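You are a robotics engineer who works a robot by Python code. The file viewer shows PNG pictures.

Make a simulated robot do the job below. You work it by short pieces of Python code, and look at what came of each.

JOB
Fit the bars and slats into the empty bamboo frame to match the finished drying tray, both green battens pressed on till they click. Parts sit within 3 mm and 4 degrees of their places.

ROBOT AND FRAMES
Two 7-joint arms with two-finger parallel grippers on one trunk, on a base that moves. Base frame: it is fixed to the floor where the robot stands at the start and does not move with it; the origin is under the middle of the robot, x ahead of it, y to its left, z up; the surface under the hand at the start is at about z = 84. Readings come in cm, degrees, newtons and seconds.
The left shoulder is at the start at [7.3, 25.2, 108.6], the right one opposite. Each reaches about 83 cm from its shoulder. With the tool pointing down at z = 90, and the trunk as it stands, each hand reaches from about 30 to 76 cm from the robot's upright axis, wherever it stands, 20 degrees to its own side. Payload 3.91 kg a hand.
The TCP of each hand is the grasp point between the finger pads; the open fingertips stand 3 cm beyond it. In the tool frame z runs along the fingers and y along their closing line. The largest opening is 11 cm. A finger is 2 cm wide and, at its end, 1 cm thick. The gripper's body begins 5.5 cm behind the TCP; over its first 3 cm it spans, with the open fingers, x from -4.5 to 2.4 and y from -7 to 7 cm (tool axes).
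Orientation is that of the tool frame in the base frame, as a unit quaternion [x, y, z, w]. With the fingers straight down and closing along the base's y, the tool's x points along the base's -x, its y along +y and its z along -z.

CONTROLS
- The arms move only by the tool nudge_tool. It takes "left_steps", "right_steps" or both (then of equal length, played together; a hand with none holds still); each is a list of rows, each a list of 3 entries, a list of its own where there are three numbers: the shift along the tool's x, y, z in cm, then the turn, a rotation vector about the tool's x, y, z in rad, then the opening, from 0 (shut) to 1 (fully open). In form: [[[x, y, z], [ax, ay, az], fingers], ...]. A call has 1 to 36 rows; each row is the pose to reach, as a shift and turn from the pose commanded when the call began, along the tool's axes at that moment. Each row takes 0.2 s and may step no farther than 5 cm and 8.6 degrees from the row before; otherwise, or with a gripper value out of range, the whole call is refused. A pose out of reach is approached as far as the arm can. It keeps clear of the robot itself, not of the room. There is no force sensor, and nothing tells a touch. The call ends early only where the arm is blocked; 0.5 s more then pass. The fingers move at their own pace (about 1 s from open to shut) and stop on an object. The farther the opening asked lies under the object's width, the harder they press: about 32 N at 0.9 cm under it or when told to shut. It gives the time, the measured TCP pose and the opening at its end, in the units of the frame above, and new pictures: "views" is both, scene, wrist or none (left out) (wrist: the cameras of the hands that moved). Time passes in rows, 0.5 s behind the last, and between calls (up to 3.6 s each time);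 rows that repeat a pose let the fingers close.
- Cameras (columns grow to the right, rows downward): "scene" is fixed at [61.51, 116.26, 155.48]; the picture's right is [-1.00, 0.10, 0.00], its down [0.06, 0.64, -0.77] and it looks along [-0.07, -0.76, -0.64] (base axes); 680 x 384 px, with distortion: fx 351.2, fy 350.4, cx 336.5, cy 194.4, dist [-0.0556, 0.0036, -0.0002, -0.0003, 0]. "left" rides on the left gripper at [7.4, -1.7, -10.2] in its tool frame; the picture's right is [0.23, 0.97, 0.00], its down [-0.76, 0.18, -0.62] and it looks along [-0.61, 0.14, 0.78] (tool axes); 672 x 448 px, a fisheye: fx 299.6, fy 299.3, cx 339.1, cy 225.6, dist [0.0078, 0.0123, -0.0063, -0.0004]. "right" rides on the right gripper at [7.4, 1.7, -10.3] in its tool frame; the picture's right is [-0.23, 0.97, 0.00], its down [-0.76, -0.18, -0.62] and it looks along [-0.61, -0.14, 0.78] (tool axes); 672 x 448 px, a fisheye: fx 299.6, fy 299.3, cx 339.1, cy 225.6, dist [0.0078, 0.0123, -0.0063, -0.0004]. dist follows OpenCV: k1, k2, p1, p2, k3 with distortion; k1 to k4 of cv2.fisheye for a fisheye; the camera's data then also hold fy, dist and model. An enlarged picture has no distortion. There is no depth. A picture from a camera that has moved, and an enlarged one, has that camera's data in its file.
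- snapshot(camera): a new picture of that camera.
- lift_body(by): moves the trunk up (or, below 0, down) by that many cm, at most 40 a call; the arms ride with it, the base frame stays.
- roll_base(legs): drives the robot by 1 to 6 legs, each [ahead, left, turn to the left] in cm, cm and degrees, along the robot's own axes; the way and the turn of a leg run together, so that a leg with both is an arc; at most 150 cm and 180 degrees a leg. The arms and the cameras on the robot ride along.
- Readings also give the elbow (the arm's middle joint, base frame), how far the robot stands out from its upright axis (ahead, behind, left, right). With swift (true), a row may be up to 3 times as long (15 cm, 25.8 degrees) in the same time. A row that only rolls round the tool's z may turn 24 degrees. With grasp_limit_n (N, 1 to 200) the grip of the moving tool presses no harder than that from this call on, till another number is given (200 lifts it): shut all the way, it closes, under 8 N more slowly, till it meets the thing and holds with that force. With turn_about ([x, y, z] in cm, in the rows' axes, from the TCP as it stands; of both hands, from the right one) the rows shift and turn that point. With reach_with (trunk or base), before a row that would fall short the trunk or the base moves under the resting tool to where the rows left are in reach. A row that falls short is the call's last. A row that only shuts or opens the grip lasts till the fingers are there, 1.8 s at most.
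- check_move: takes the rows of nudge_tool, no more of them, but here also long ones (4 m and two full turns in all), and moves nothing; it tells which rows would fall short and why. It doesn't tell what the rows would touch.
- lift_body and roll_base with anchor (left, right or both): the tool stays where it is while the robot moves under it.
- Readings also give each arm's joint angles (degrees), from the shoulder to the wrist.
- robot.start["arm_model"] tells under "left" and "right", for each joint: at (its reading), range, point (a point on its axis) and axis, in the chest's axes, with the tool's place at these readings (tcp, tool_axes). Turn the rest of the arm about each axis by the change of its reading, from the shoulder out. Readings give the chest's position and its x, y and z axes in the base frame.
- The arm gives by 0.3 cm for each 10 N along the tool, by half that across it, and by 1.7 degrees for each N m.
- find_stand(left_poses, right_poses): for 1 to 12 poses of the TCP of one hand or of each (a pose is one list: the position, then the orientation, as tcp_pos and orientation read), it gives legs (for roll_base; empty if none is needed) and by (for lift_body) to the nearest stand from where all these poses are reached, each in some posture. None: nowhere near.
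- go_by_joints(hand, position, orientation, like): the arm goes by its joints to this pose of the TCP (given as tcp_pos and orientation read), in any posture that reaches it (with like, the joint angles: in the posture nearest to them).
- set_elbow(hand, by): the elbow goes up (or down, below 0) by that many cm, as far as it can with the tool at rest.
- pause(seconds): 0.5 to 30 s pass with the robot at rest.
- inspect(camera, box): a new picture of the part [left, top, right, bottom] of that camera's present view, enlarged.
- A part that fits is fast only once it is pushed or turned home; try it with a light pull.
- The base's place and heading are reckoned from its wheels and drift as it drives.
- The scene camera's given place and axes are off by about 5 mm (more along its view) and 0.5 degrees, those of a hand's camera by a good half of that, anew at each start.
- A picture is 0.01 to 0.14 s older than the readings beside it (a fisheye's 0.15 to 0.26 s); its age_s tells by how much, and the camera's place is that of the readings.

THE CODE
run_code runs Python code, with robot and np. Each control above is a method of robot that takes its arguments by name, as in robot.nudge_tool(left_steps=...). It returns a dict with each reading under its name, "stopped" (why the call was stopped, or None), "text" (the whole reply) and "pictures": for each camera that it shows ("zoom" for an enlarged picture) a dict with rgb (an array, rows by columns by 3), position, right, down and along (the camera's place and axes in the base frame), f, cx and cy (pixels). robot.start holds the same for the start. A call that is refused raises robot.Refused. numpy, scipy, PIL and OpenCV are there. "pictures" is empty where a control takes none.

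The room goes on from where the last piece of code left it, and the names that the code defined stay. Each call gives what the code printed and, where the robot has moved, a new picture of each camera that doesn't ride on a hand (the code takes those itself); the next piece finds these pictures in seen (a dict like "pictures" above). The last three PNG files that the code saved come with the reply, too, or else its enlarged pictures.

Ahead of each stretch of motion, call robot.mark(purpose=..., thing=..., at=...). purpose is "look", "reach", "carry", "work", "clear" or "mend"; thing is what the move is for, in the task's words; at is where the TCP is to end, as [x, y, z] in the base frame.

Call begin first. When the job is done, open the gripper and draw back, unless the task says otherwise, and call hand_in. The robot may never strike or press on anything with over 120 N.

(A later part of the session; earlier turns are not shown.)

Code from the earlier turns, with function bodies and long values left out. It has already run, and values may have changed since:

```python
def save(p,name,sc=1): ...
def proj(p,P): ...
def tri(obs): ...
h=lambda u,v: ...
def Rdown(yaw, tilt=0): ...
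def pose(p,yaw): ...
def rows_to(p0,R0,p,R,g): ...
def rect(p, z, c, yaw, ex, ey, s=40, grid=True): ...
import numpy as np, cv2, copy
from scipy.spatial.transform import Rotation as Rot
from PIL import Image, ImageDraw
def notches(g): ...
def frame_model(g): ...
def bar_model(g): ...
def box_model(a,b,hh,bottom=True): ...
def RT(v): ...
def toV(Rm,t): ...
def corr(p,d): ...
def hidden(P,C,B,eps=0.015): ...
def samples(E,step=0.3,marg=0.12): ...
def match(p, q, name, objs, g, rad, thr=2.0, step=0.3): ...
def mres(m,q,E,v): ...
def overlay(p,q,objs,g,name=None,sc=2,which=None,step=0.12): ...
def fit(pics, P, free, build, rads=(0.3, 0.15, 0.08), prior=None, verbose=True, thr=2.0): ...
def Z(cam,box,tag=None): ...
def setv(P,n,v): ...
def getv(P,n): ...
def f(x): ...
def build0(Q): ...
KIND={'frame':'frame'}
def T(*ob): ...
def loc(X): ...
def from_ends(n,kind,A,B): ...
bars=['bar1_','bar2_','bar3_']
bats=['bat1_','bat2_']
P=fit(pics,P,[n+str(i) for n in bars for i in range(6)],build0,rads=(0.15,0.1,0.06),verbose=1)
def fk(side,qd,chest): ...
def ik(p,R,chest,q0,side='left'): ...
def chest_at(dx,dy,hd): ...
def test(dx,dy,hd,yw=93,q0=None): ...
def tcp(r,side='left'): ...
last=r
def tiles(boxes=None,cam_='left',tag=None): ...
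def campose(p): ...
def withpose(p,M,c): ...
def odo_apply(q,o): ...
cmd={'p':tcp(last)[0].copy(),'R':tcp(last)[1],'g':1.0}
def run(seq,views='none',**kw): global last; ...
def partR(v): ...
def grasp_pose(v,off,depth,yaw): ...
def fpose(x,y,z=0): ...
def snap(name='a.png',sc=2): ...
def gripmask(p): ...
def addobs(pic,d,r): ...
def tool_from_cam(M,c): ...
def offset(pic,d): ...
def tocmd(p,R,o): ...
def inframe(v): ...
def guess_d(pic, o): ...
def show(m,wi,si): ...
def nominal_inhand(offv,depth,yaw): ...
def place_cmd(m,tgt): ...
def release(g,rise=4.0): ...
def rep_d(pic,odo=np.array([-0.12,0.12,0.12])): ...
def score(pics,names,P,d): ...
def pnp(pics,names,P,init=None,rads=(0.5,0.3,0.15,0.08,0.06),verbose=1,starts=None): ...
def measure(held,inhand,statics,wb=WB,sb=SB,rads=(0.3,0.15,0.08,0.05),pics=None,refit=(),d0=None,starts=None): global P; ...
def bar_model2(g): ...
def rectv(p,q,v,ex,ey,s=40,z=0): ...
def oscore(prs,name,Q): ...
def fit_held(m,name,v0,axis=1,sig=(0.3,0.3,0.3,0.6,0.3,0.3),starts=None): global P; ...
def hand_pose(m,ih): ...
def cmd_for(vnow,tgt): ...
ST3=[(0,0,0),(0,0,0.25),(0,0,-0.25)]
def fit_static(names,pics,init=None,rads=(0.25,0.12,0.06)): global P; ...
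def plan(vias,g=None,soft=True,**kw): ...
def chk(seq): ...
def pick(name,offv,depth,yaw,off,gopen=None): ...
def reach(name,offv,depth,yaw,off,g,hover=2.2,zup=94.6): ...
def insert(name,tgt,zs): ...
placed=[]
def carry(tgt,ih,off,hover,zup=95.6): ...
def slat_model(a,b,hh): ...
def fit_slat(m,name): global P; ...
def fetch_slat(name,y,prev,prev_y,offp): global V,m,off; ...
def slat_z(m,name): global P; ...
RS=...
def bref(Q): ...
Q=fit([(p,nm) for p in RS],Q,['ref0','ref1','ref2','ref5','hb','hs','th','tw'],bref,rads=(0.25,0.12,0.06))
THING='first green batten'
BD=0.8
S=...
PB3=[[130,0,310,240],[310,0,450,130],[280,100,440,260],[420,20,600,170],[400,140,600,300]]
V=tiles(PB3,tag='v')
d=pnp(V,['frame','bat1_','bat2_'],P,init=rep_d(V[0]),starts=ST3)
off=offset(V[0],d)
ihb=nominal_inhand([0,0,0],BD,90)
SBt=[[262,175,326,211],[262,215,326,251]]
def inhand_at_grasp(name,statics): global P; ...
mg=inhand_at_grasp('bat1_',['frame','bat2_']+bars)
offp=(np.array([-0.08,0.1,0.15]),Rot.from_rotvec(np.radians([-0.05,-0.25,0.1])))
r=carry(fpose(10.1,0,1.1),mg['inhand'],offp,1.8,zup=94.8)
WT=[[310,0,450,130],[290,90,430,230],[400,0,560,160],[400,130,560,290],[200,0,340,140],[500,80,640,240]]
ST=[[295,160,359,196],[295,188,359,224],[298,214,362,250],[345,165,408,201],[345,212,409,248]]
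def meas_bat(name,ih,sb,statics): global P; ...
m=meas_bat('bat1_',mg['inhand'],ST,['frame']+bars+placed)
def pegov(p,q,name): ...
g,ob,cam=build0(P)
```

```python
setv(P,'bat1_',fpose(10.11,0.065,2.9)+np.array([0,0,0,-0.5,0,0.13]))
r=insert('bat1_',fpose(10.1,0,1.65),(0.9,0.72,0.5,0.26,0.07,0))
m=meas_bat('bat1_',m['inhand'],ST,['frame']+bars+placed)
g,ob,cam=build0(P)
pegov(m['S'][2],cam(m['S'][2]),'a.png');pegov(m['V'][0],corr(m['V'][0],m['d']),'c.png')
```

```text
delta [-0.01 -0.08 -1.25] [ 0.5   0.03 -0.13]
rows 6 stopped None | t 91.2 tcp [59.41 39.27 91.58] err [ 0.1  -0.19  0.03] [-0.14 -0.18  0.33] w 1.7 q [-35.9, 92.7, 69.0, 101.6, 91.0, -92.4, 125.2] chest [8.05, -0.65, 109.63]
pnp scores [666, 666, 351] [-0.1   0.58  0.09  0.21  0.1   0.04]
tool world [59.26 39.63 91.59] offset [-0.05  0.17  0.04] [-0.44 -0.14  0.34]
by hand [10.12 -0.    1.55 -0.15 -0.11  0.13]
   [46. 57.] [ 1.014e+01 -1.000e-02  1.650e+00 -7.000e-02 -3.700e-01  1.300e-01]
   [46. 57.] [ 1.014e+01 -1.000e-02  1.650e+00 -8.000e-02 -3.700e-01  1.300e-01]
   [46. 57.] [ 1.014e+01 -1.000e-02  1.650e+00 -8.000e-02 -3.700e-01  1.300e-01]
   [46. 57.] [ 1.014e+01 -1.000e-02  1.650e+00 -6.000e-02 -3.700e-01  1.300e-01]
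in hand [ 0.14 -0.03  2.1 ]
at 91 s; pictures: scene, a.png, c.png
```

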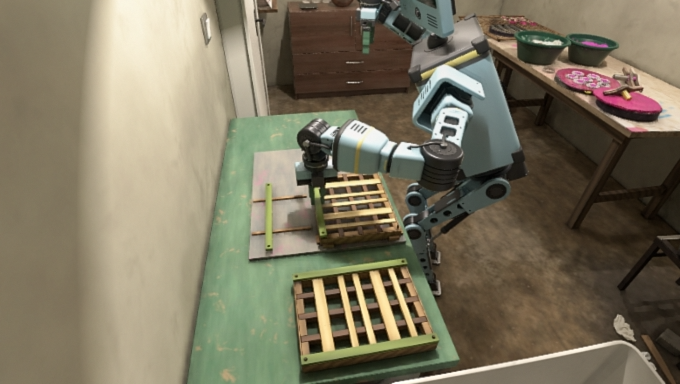

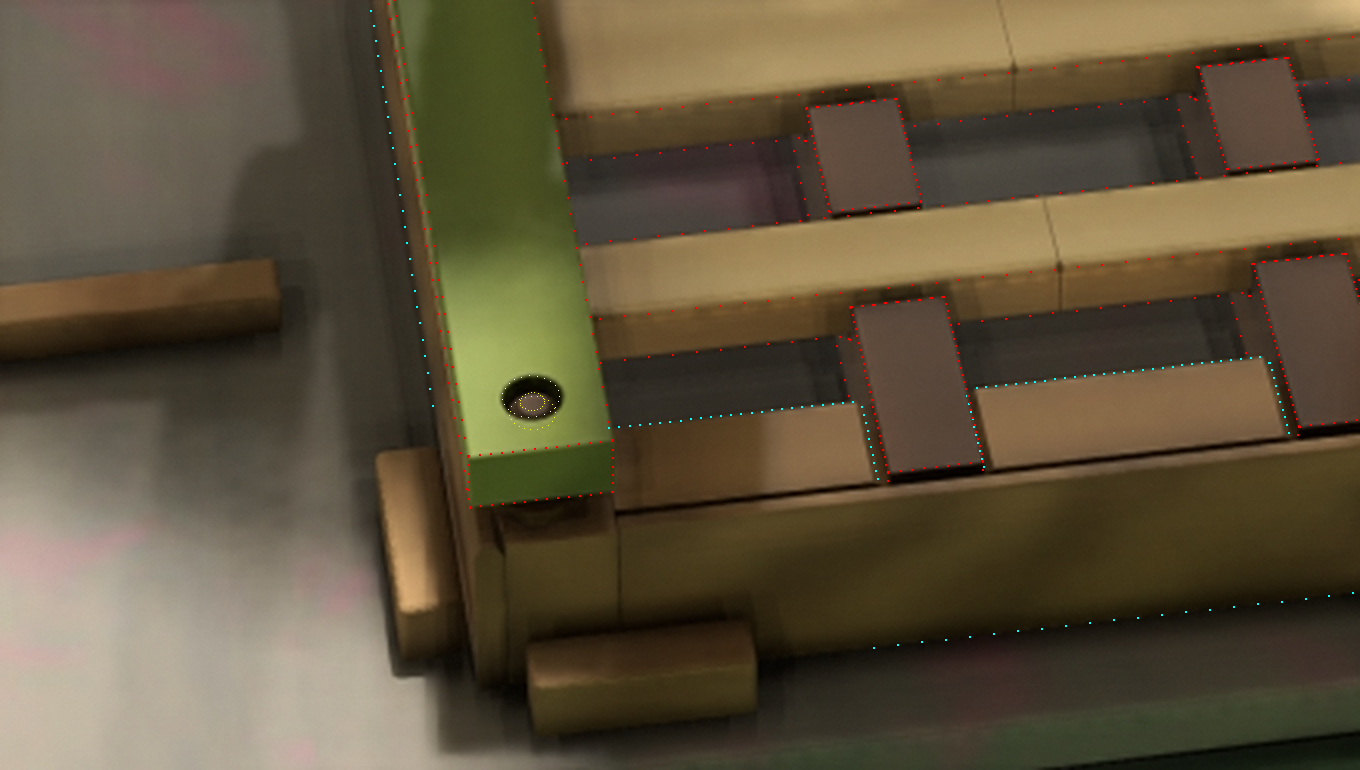

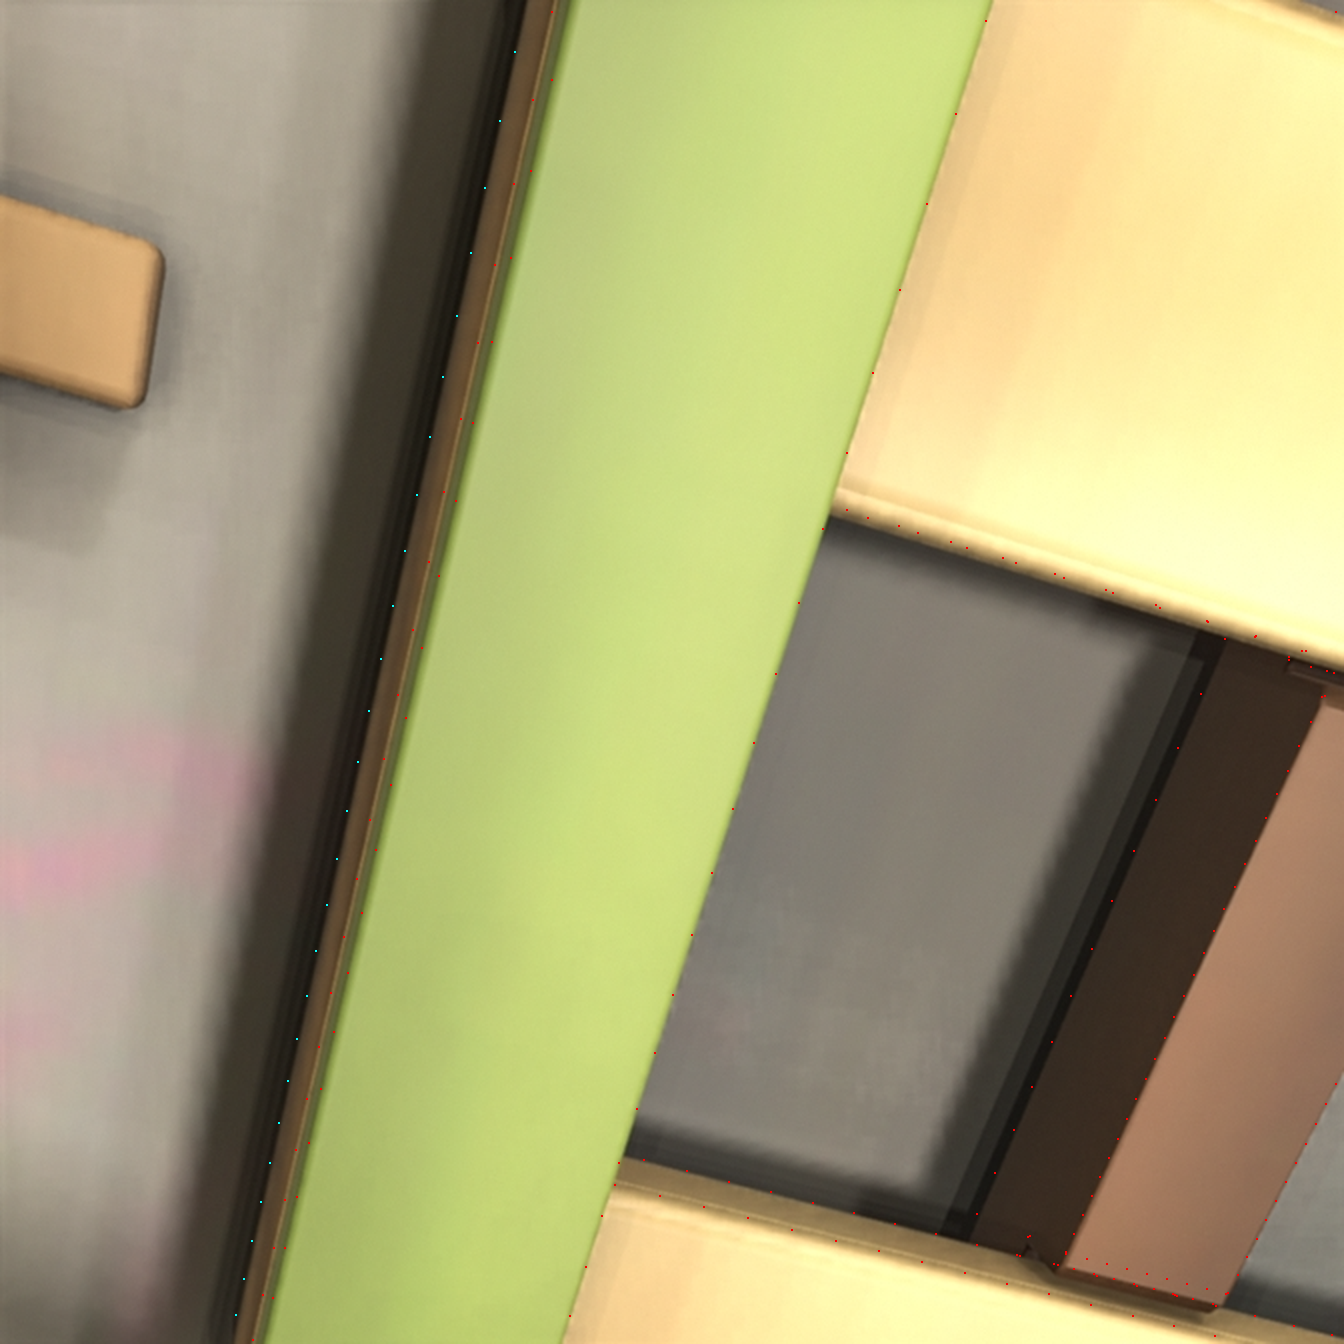

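```python
seat=cmd['p']+[-0.01,0,-0.53];Rs_=cmd['R']
robot.mark(purpose='work',thing=THING,at=list(map(float,seat)))
r=run([(seat+[0,0,z],Rs_,0.) for z in (0.25,0.0,-0.25,-0.5,-0.72,-0.8)])
m=meas_bat('bat1_',m['inhand'],ST,['frame']+bars+placed)
g,ob,cam=build0(P)
pegov(m['S'][2],cam(m['S'][2]),'a.png');save(m['S'][1],'b.png',2);pegov(m['V'][1],corr(m['V'][1],m['d']),'c.png')
```

```text
rows 6 stopped None | t 92.5 tcp [59.25 39.48 91.12] err [-0.05  0.02  0.9 ] [-0.29 -0.51  0.25] w 1.7 q [-36.1, 92.7, 68.4, 101.4, 90.8, -91.3, 124.9] chest [7.97, -0.74, 109.67]
pnp scores [620, 619, 359] [-0.13  0.54  0.17  0.27  0.14  0.08]
tool world [59.21 39.69 91.18] offset [-0.08  0.23  0.96] [-0.54 -0.35  0.32]
by hand [10.11  0.06  1.25 -0.19 -0.58  0.11]
   [48. 57.] [10.11  0.06  1.26 -0.11 -0.81  0.08]
   [48. 57.] [10.11  0.06  1.26 -0.12 -0.81  0.08]
   [48. 57.] [10.11  0.06  1.26 -0.12 -0.81  0.08]
   [48. 57.] [10.11  0.06  1.26 -0.12 -0.81  0.08]
in hand [ 0.14 -0.03  2.09]
at 93 s; pictures: scene, a.png, b.png, c.png
```

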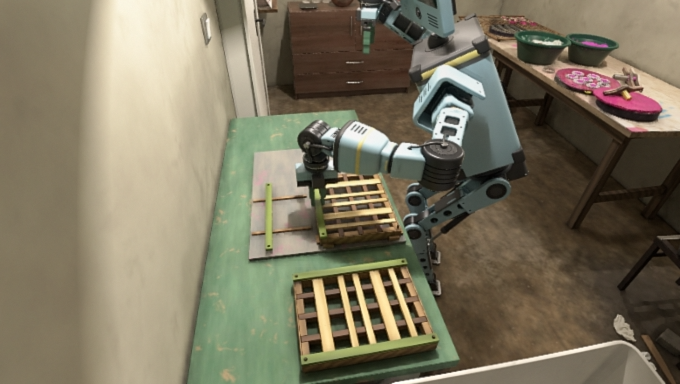

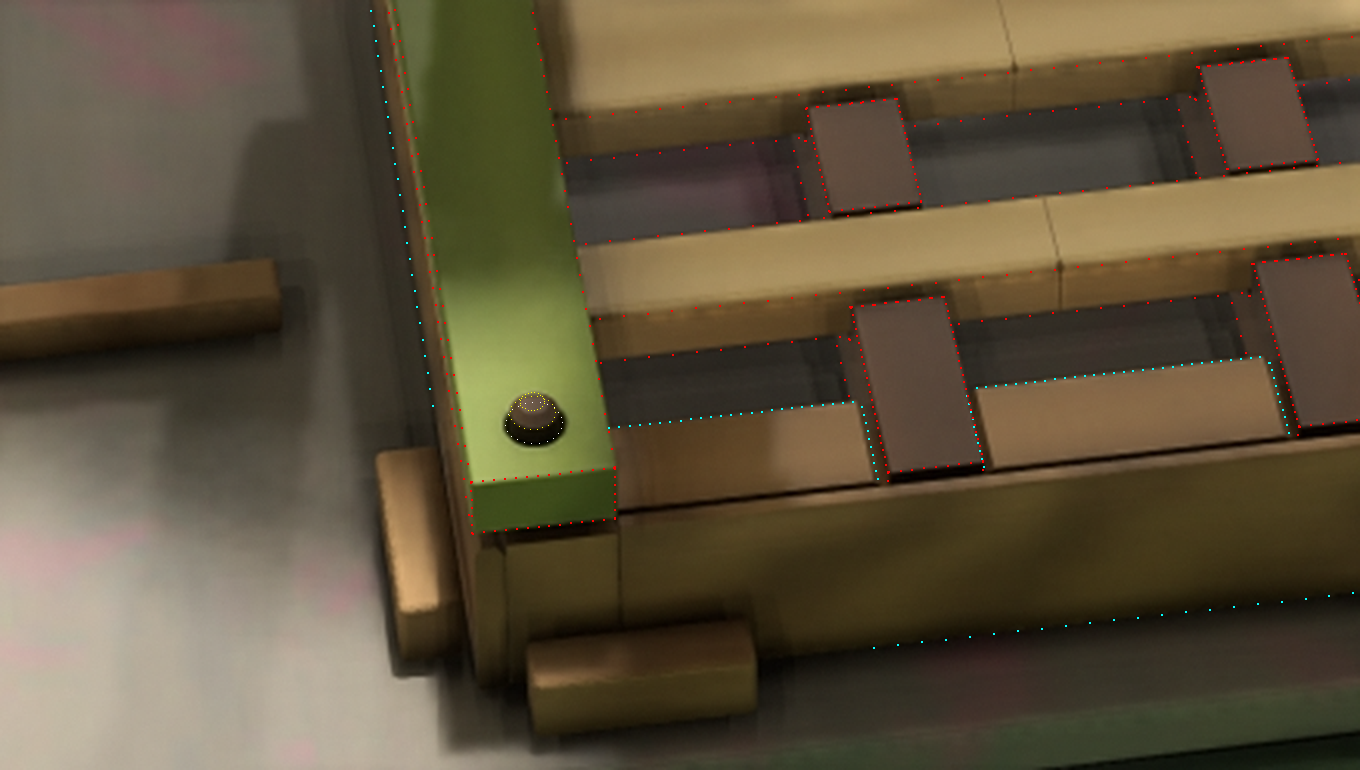

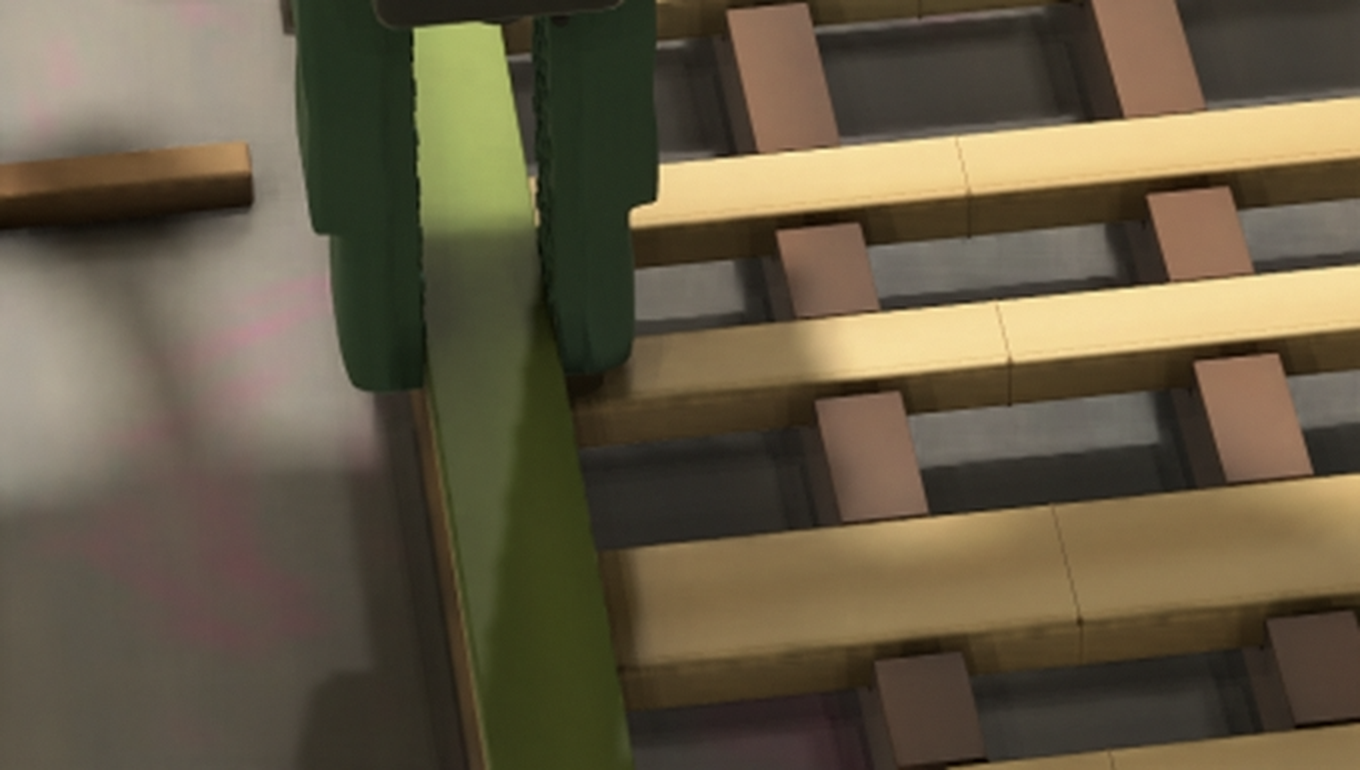

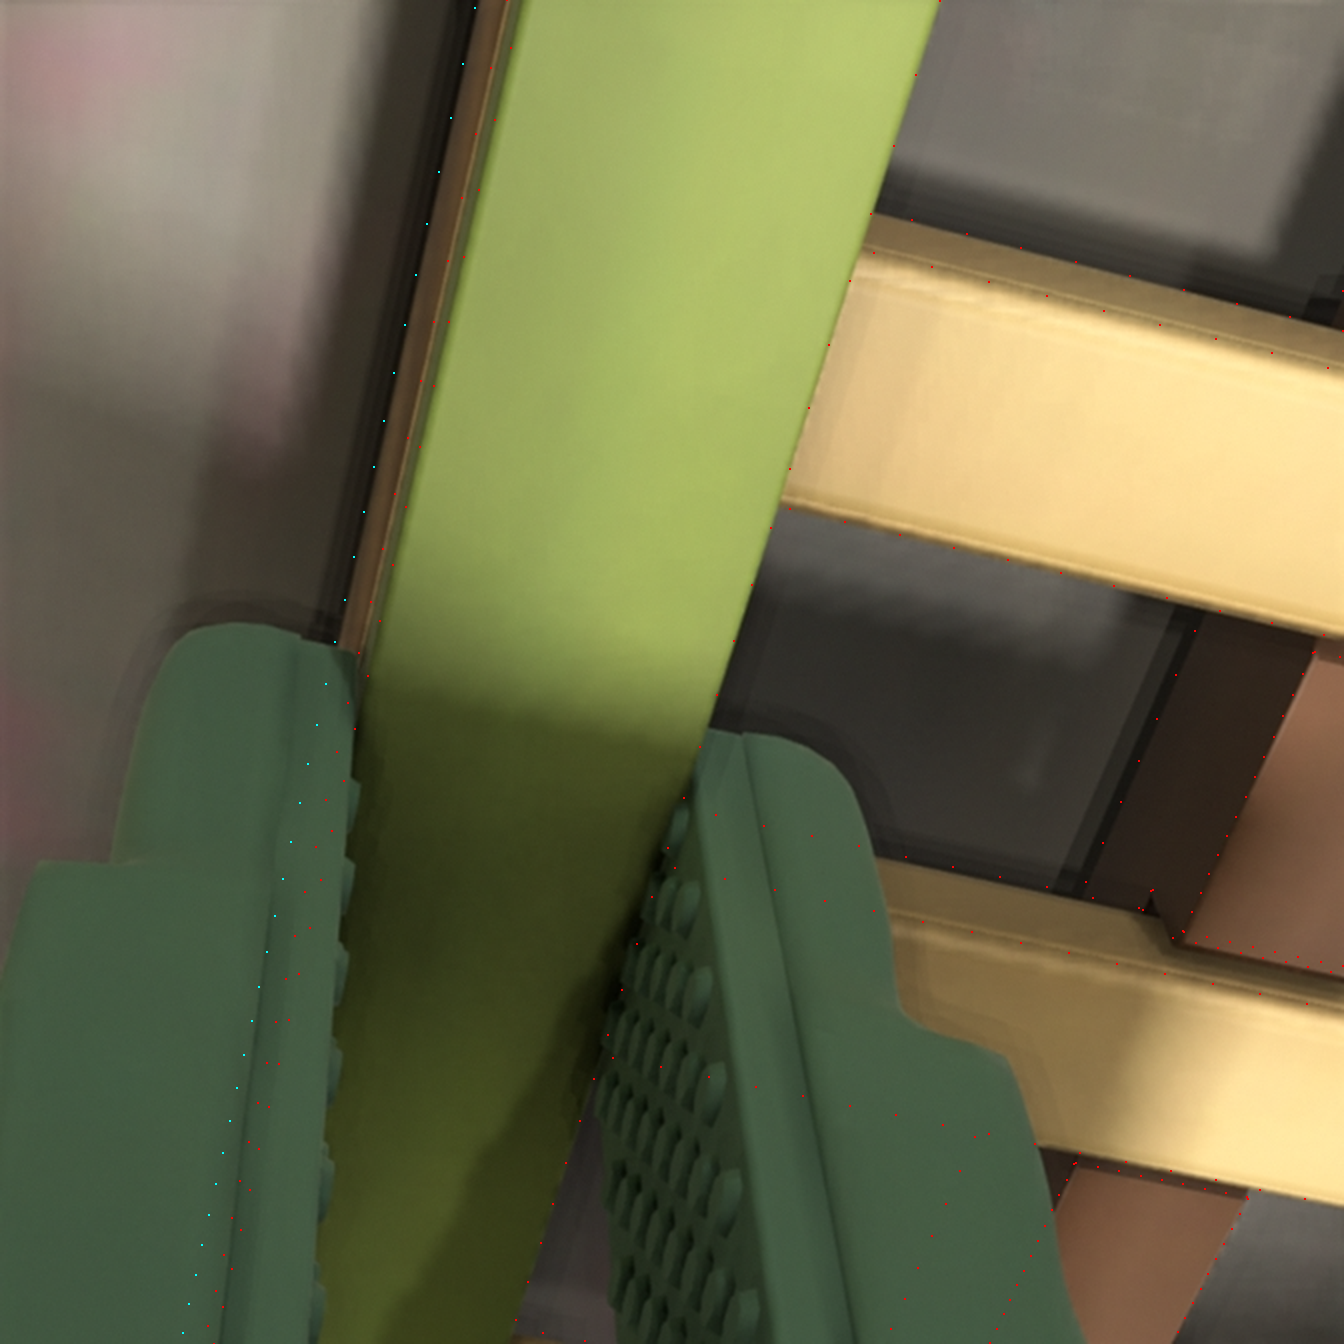

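```python
mprev=m
r=run([(seat+[0,0,z],Rs_,0.) for z in (-1.0,-1.2,-1.35,-1.38)])
m=meas_bat('bat1_',m['inhand'],ST,['frame']+bars+placed)
g,ob,cam=build0(P)
pegov(m['S'][2],cam(m['S'][2]),'a.png');save(m['S'][1],'b.png',2)
```

```text
rows 4 stopped None | t 93.6 tcp [59.29 39.55 91.12] err [-0.01  0.09  1.48] [ 0.04 -0.82  0.16] w 1.71 q [-36.1, 92.6, 68.2, 101.8, 90.3, -91.0, 125.1] chest [7.92, -0.78, 109.67]
pnp scores [615, 614, 614] [-0.09  0.42  0.06  0.17  0.2   0.08]
tool world [59.19 39.67 91.13] offset [-0.1   0.21  1.48] [-0.25 -0.83  0.27]
by hand [10.11  0.04  1.2   0.15 -1.3   0.03]
   [49. 59.] [ 1.01e+01  5.00e-02  1.22e+00  1.00e-02 -1.45e+00  5.00e-02]
   [49. 59.] [10.1   0.05  1.22  0.   -1.45  0.05]
   [49. 59.] [ 1.01e+01  5.00e-02  1.22e+00  1.00e-02 -1.45e+00  5.00e-02]
   [49. 59.] [ 1.01e+01  5.00e-02  1.22e+00  1.00e-02 -1.45e+00  5.00e-02]
in hand [ 0.13 -0.03  2.07]
at 94 s; pictures: scene, a.png, b.png
```

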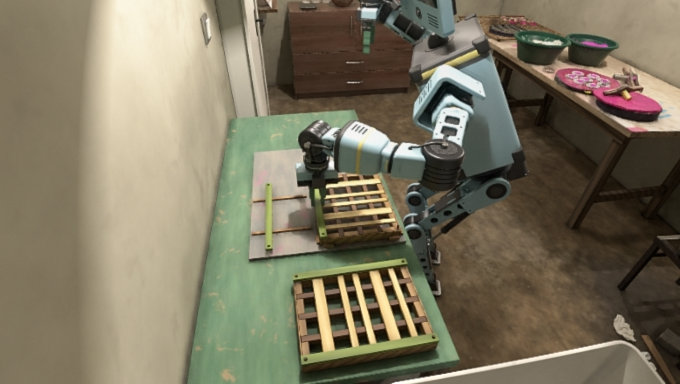

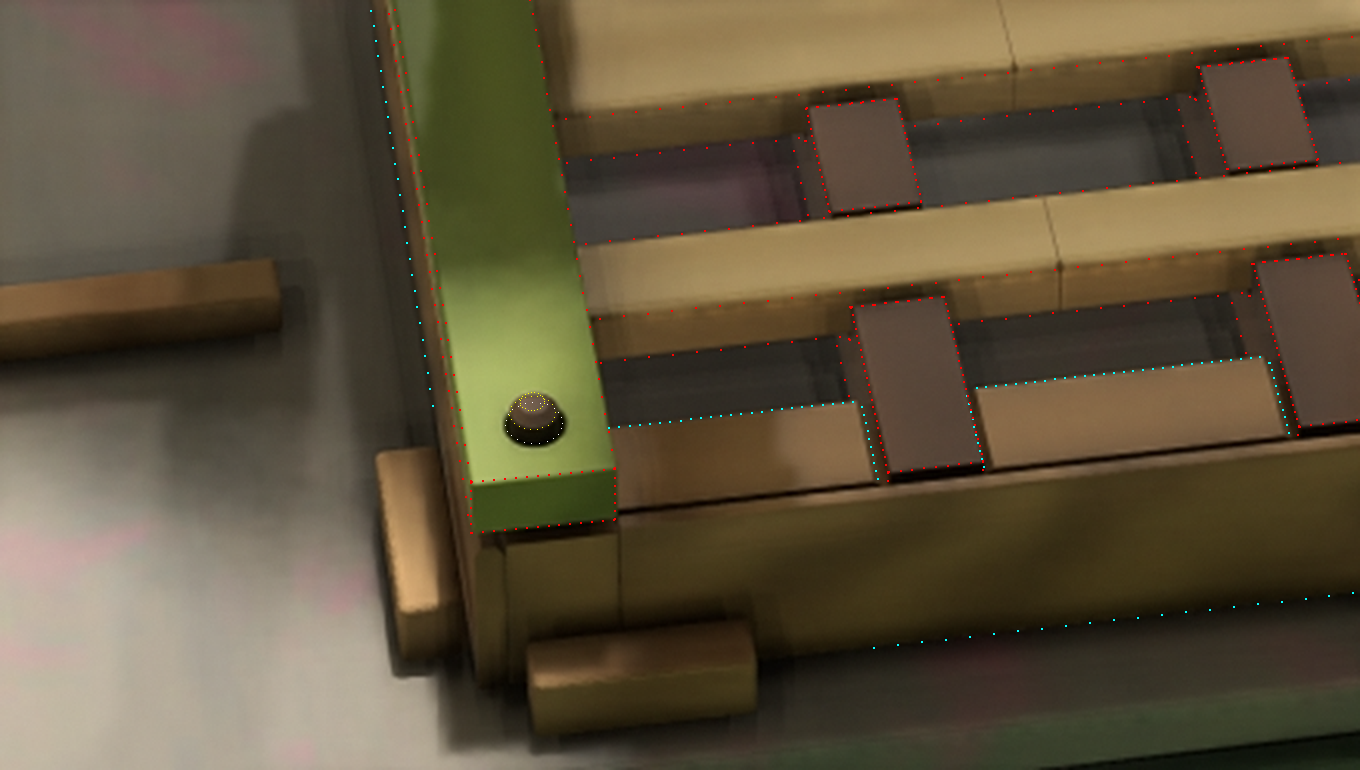

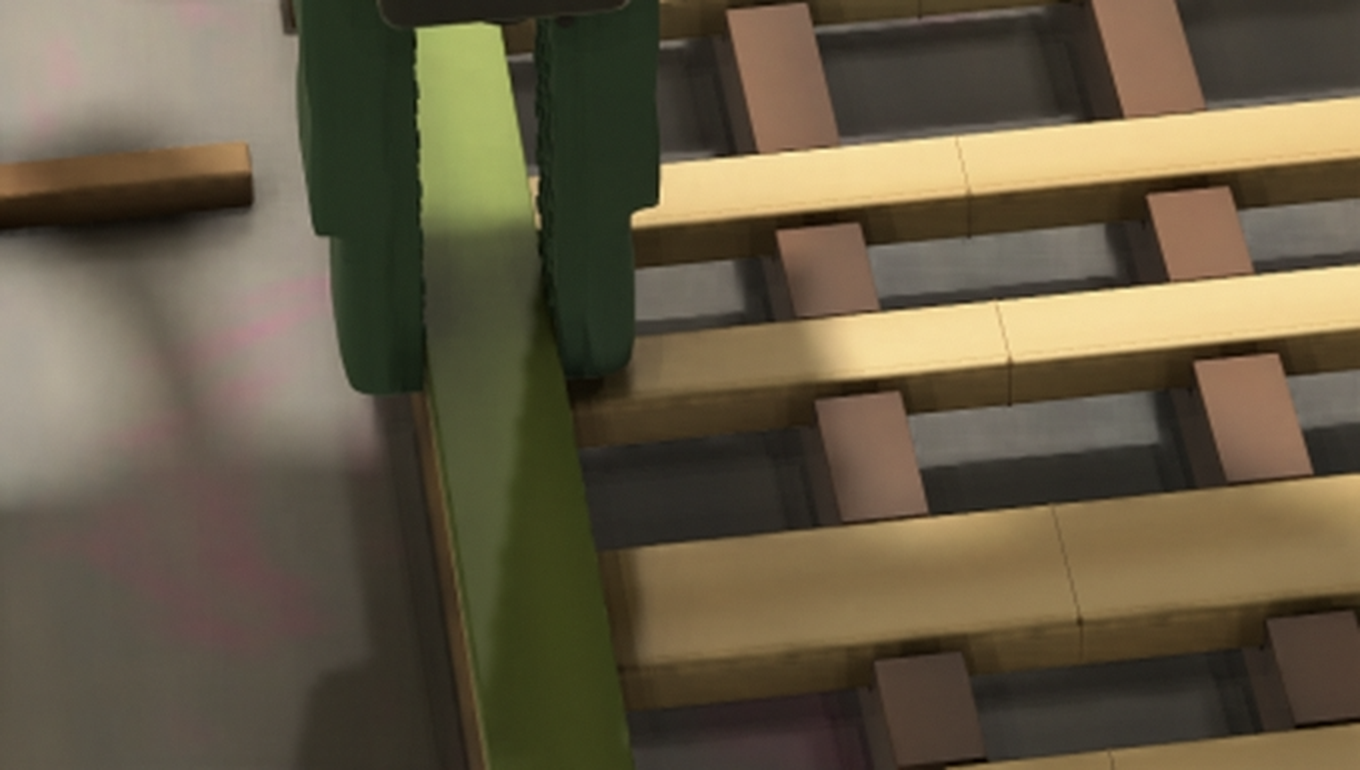

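```python
g2,o2,cm2=bref(Q)
def crop_peg(p,q,vframe,sx,sy,hb,yb=0):
    Rm,t=RT(vframe);c=Rm@[sx*10.1,sy*13.1,1.3]+t;u,v=proj(q,c)[0];sc=q['f']/np.linalg.norm(c-q['position']);R_=int(1.3*sc);k=660/(2*R_)
    M=np.array([[k,0,330-k*u],[0,k,330-k*v]]);im=Image.fromarray(cv2.warpAffine(p['rgb'],M,(660,660),flags=cv2.INTER_CUBIC));dd=ImageDraw.Draw(im);th=np.linspace(0,2*np.pi,30)
    for z,rr,col,dy in ((1.55,0.15,'yellow',0),(hb,0.35,'white',yb)):
        for a,b in proj(q,np.stack([sx*10.1+rr*np.cos(th),sy*13.1+dy+rr*np.sin(th),0*th+z],1)@Rm.T+t): dd.ellipse([330+k*(a-u)-1,330+k*(b-v)-1,330+k*(a-u)+1,330+k*(b-v)+1],fill=col)
    return np.array(im)
ims=[crop_peg(m['S'][2],cam(m['S'][2]),getv(P,'frame'),1,1,1.116),crop_peg(RS[0],cm2(RS[0]),getv(Q,'ref'),-1,-1,1.116),
     crop_peg(RS[1],cm2(RS[1]),getv(Q,'ref'),-1,1,1.116),crop_peg(RS[2],cm2(RS[2]),getv(Q,'ref'),1,-1,1.116)]
Image.fromarray(np.concatenate([np.concatenate(ims[:2],1),np.concatenate(ims[2:],1)])).save('a.png')
```

```text
at 94 s; pictures: a.png
```

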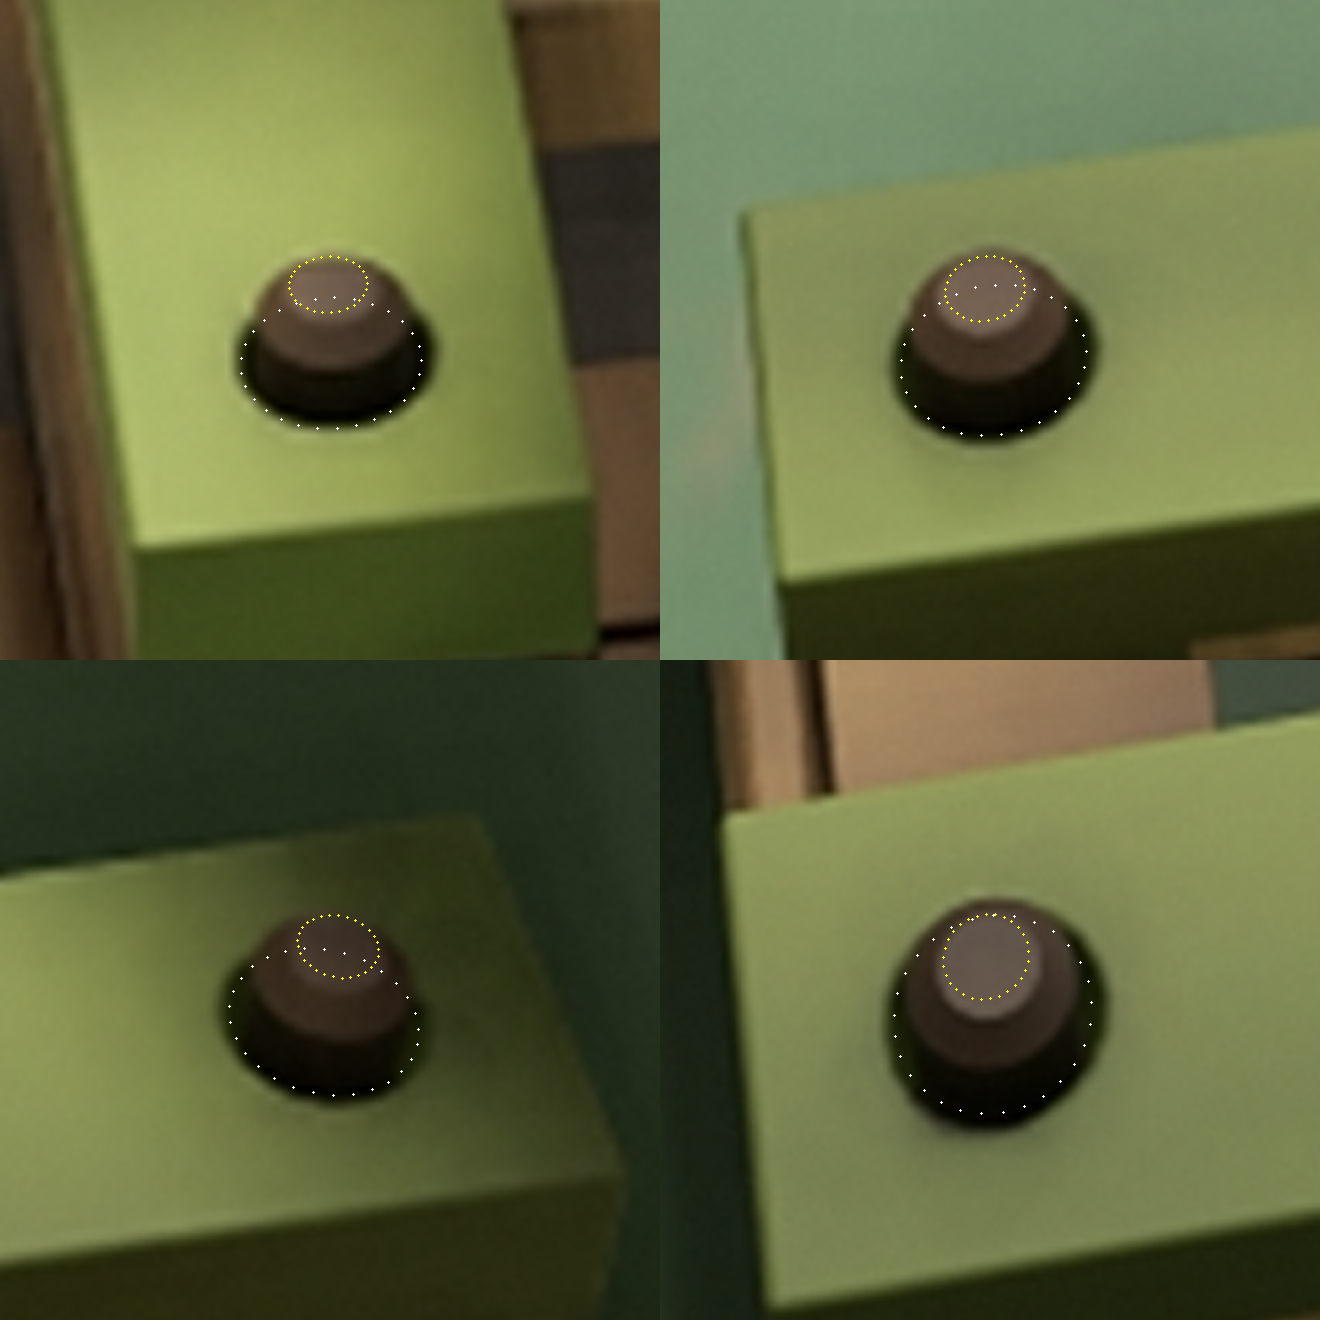

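```python
mpress=m
r=run([(seat+[0,0,z],Rs_,0.) for z in (-0.8,-0.25,0.1,0.3,0.42,0.45)])
V=tiles(WT,tag='w');S=tiles(ST,'scene','s')
g,ob,cam=build0(P)
pegov(S[2],cam(S[2]),'a.png');pegov(S[1],cam(S[1]),'b.png');pegov(S[4],cam(S[4]),'c.png')
```

```text
rows 6 stopped None | t 94.9 tcp [59.29 39.48 91.31] err [-0.01  0.02 -0.16] [-0.12 -0.67  0.25] w 1.7 q [-35.2, 92.4, 68.1, 102.2, 90.6, -91.9, 125.4] chest [8.03, -0.66, 109.56]
at 95 s; pictures: scene, a.png, b.png, c.png
```

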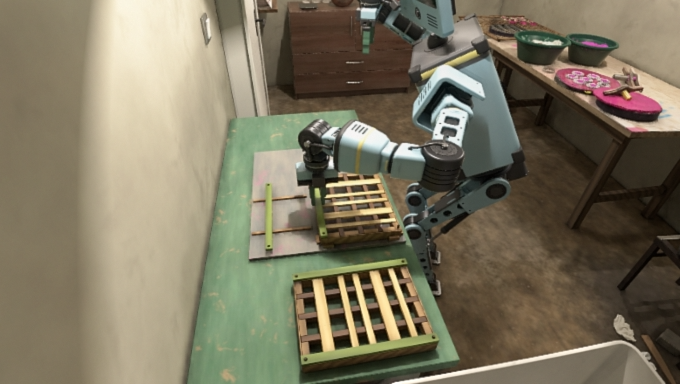

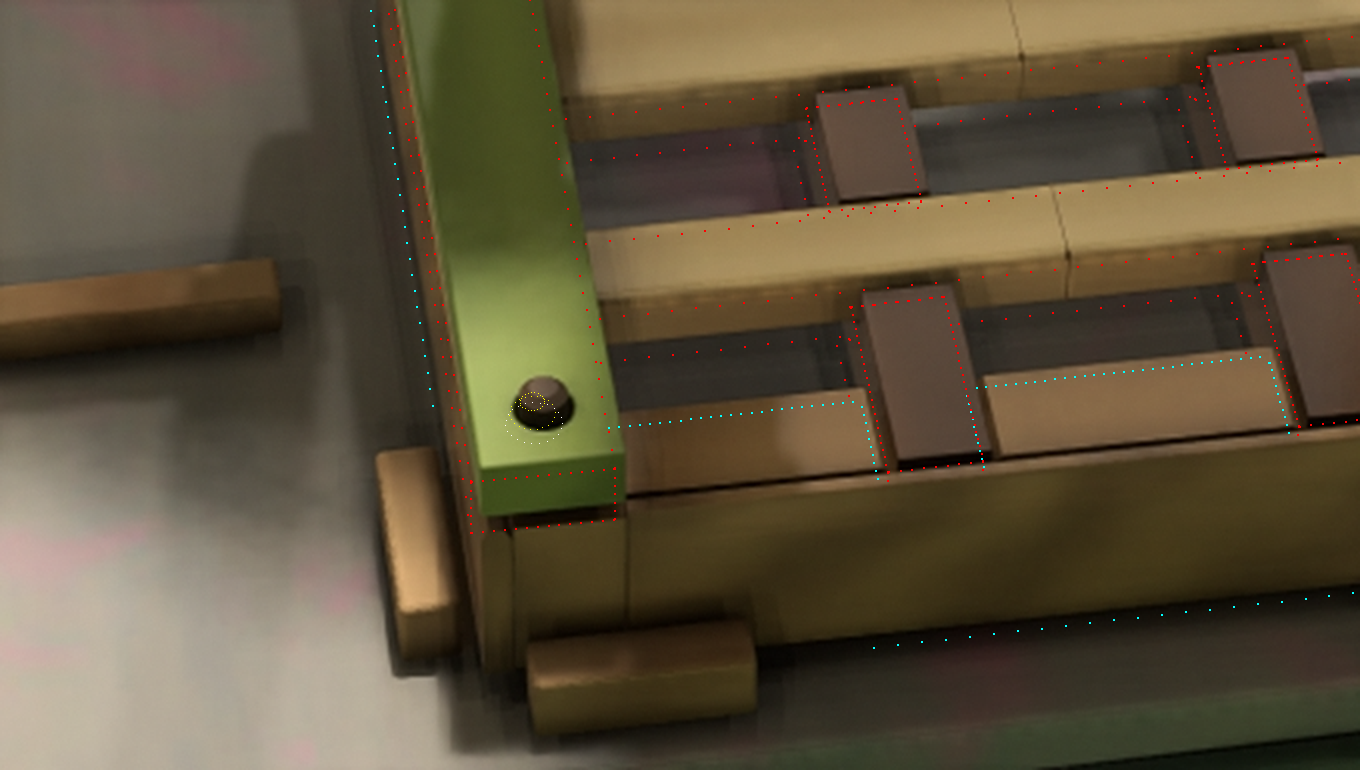

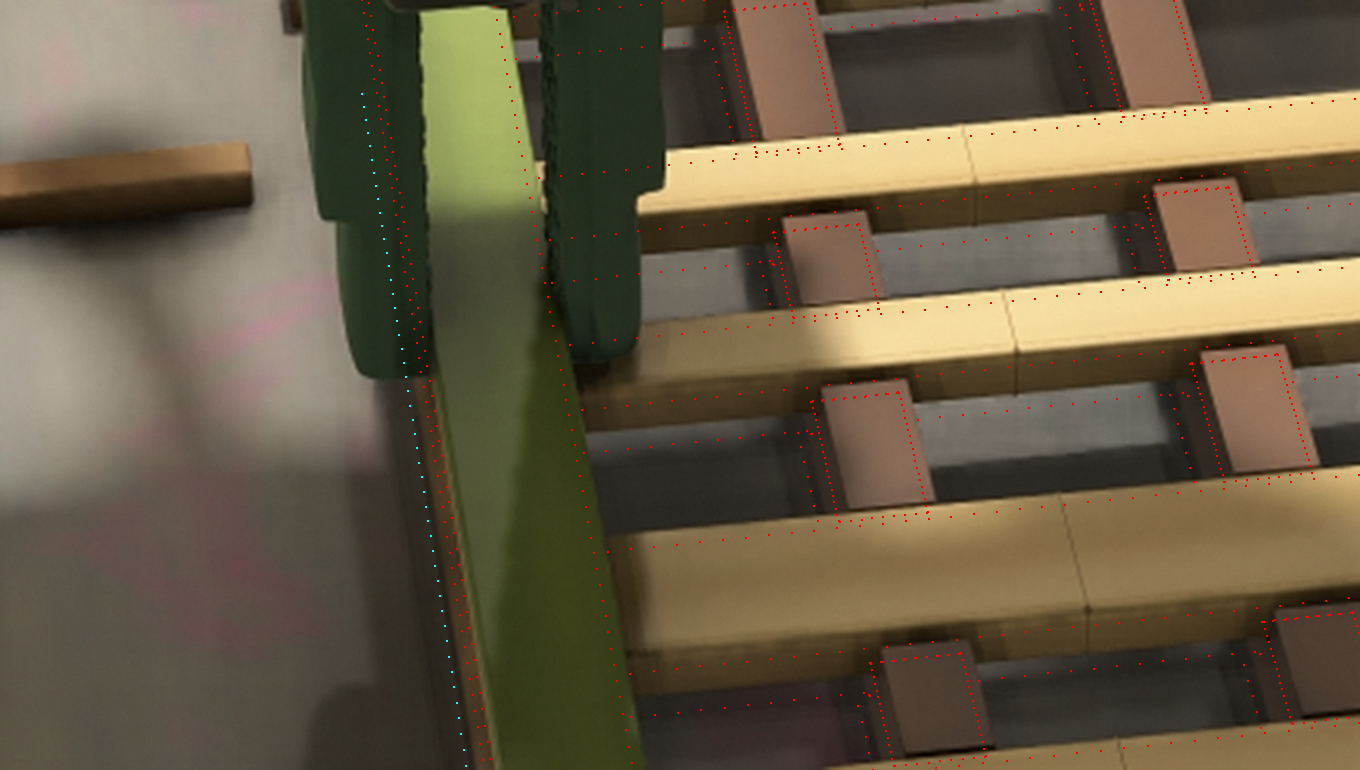

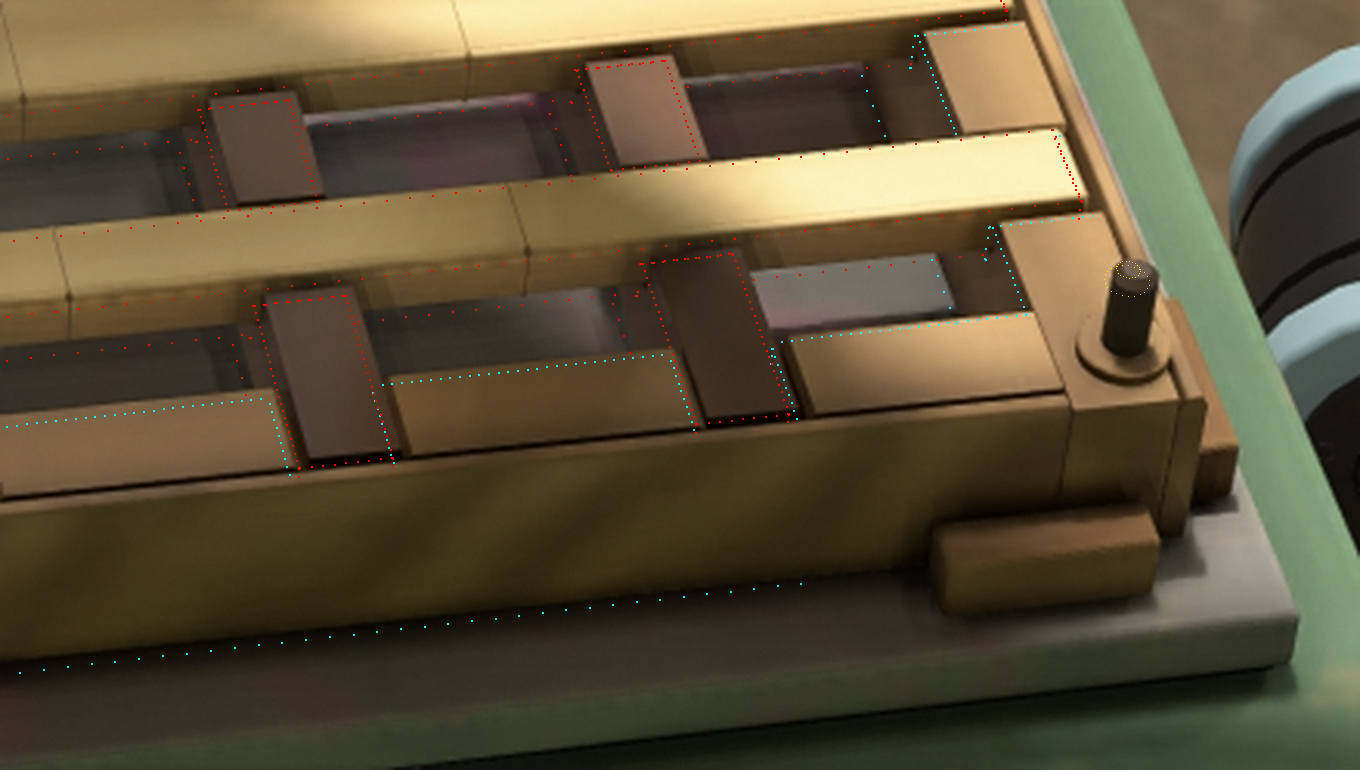

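```python
r=run([(seat+[0,0,z],Rs_,0.) for z in (0.2,0.03,0.0)])
release(0.26)
setv(P,'bat1_',fpose(10.1,0.04,1.2))
THING='second green batten'
BOFF=[0,0.6,0]
# is the near rail in reach with this grip?
pe,Re=grasp_pose(fpose(-10.1,0,1.1),BOFF,BD,90);print(pe)
r=reach('bat2_',BOFF,BD,90,(np.array([-0.12,0.12,0.12]),Rot.from_rotvec(np.radians([-0.1,-0.2,0.1]))),0.255,hover=2.0,zup=94.2)
print(robot.check_move(left_steps=[rows_to(cmd['p'],cmd['R'],pe+[0,0,z],Re,0.) for z in (5,2,0,-1.5)])['text'])
S=tiles([[305,165,368,201],[345,165,408,201],[305,190,368,226],[345,190,408,226],[300,212,364,248],[345,212,409,248]],'scene','s')
def refit_frame(S,names):
    global P
    rel={n:inframe(getv(P,n)) for n in names}
    def b(Q):
        Rf,tf=RT(getv(Q,'frame'));o={n:(k,getv(Q,n)) for n,k in KIND.items()}
        for n,v in rel.items():
            Rm,t=RT(v);o[n]=(KIND[n],toV(Rf@Rm,Rf@t+tf))
        return Q,(lambda p:o),(lambda p:corr(p,getv(Q,'scene')))
    Q=fit([(p,['frame']) for p in S],P,['frame0','frame1','frame5'],b,rads=(0.2,0.1,0.06))
    o=b(Q)[1](0);P=Q
    for n in names: setv(P,n,o[n][1])
refit_frame(S,bars+placed+['bat1_'])
fit_static(['bat1_'],S,rads=(0.1,0.06))
g,ob,cam=build0(P);pegov(S[0],cam(S[0]),'a.png');pegov(S[4],cam(S[4]),'b.png');s=snap('c.png')
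```

```text
rows 3 stopped None | t 95.8 tcp [59.33 39.51 90.93] err [ 0.03  0.05 -0.09] [-0.06  0.06  0.33] w 1.7 q [-35.4, 92.8, 67.7, 101.6, 90.9, -91.7, 125.2] chest [8.02, -0.65, 109.57]
rows 1 stopped None | t 96.4 tcp [59.34 39.47 90.9 ] err [ 0.04  0.01 -0.12] [-0.06  0.06  0.33] w 2.87 q [-35.4, 92.9, 67.6, 101.6, 91.0, -91.7, 125.1] chest [8.02, -0.67, 109.56]
[39.04914158 39.06767099 91.13635661]
rows 8 stopped None | t 98.4 tcp [73.62 40.92 90.94] err [0.   0.01 0.01] [-0.12 -0.04  0.24] w 2.86 q [-44.5, 118.2, 66.8, 57.1, 101.4, -85.3, 104.5] chest [8.14, -0.65, 109.38]
elbow [43.02, 43.9, 111.82]
every row is in reach
frame0=49.139(0.004) frame1=38.958(0.005) frame5=3.095(0.022)
bat1_ [ 1.008e+01  1.000e-02  1.170e+00  7.000e-02 -1.000e-02 -4.000e-02]
at 98 s; pictures: scene, a.png, b.png, c.png
```

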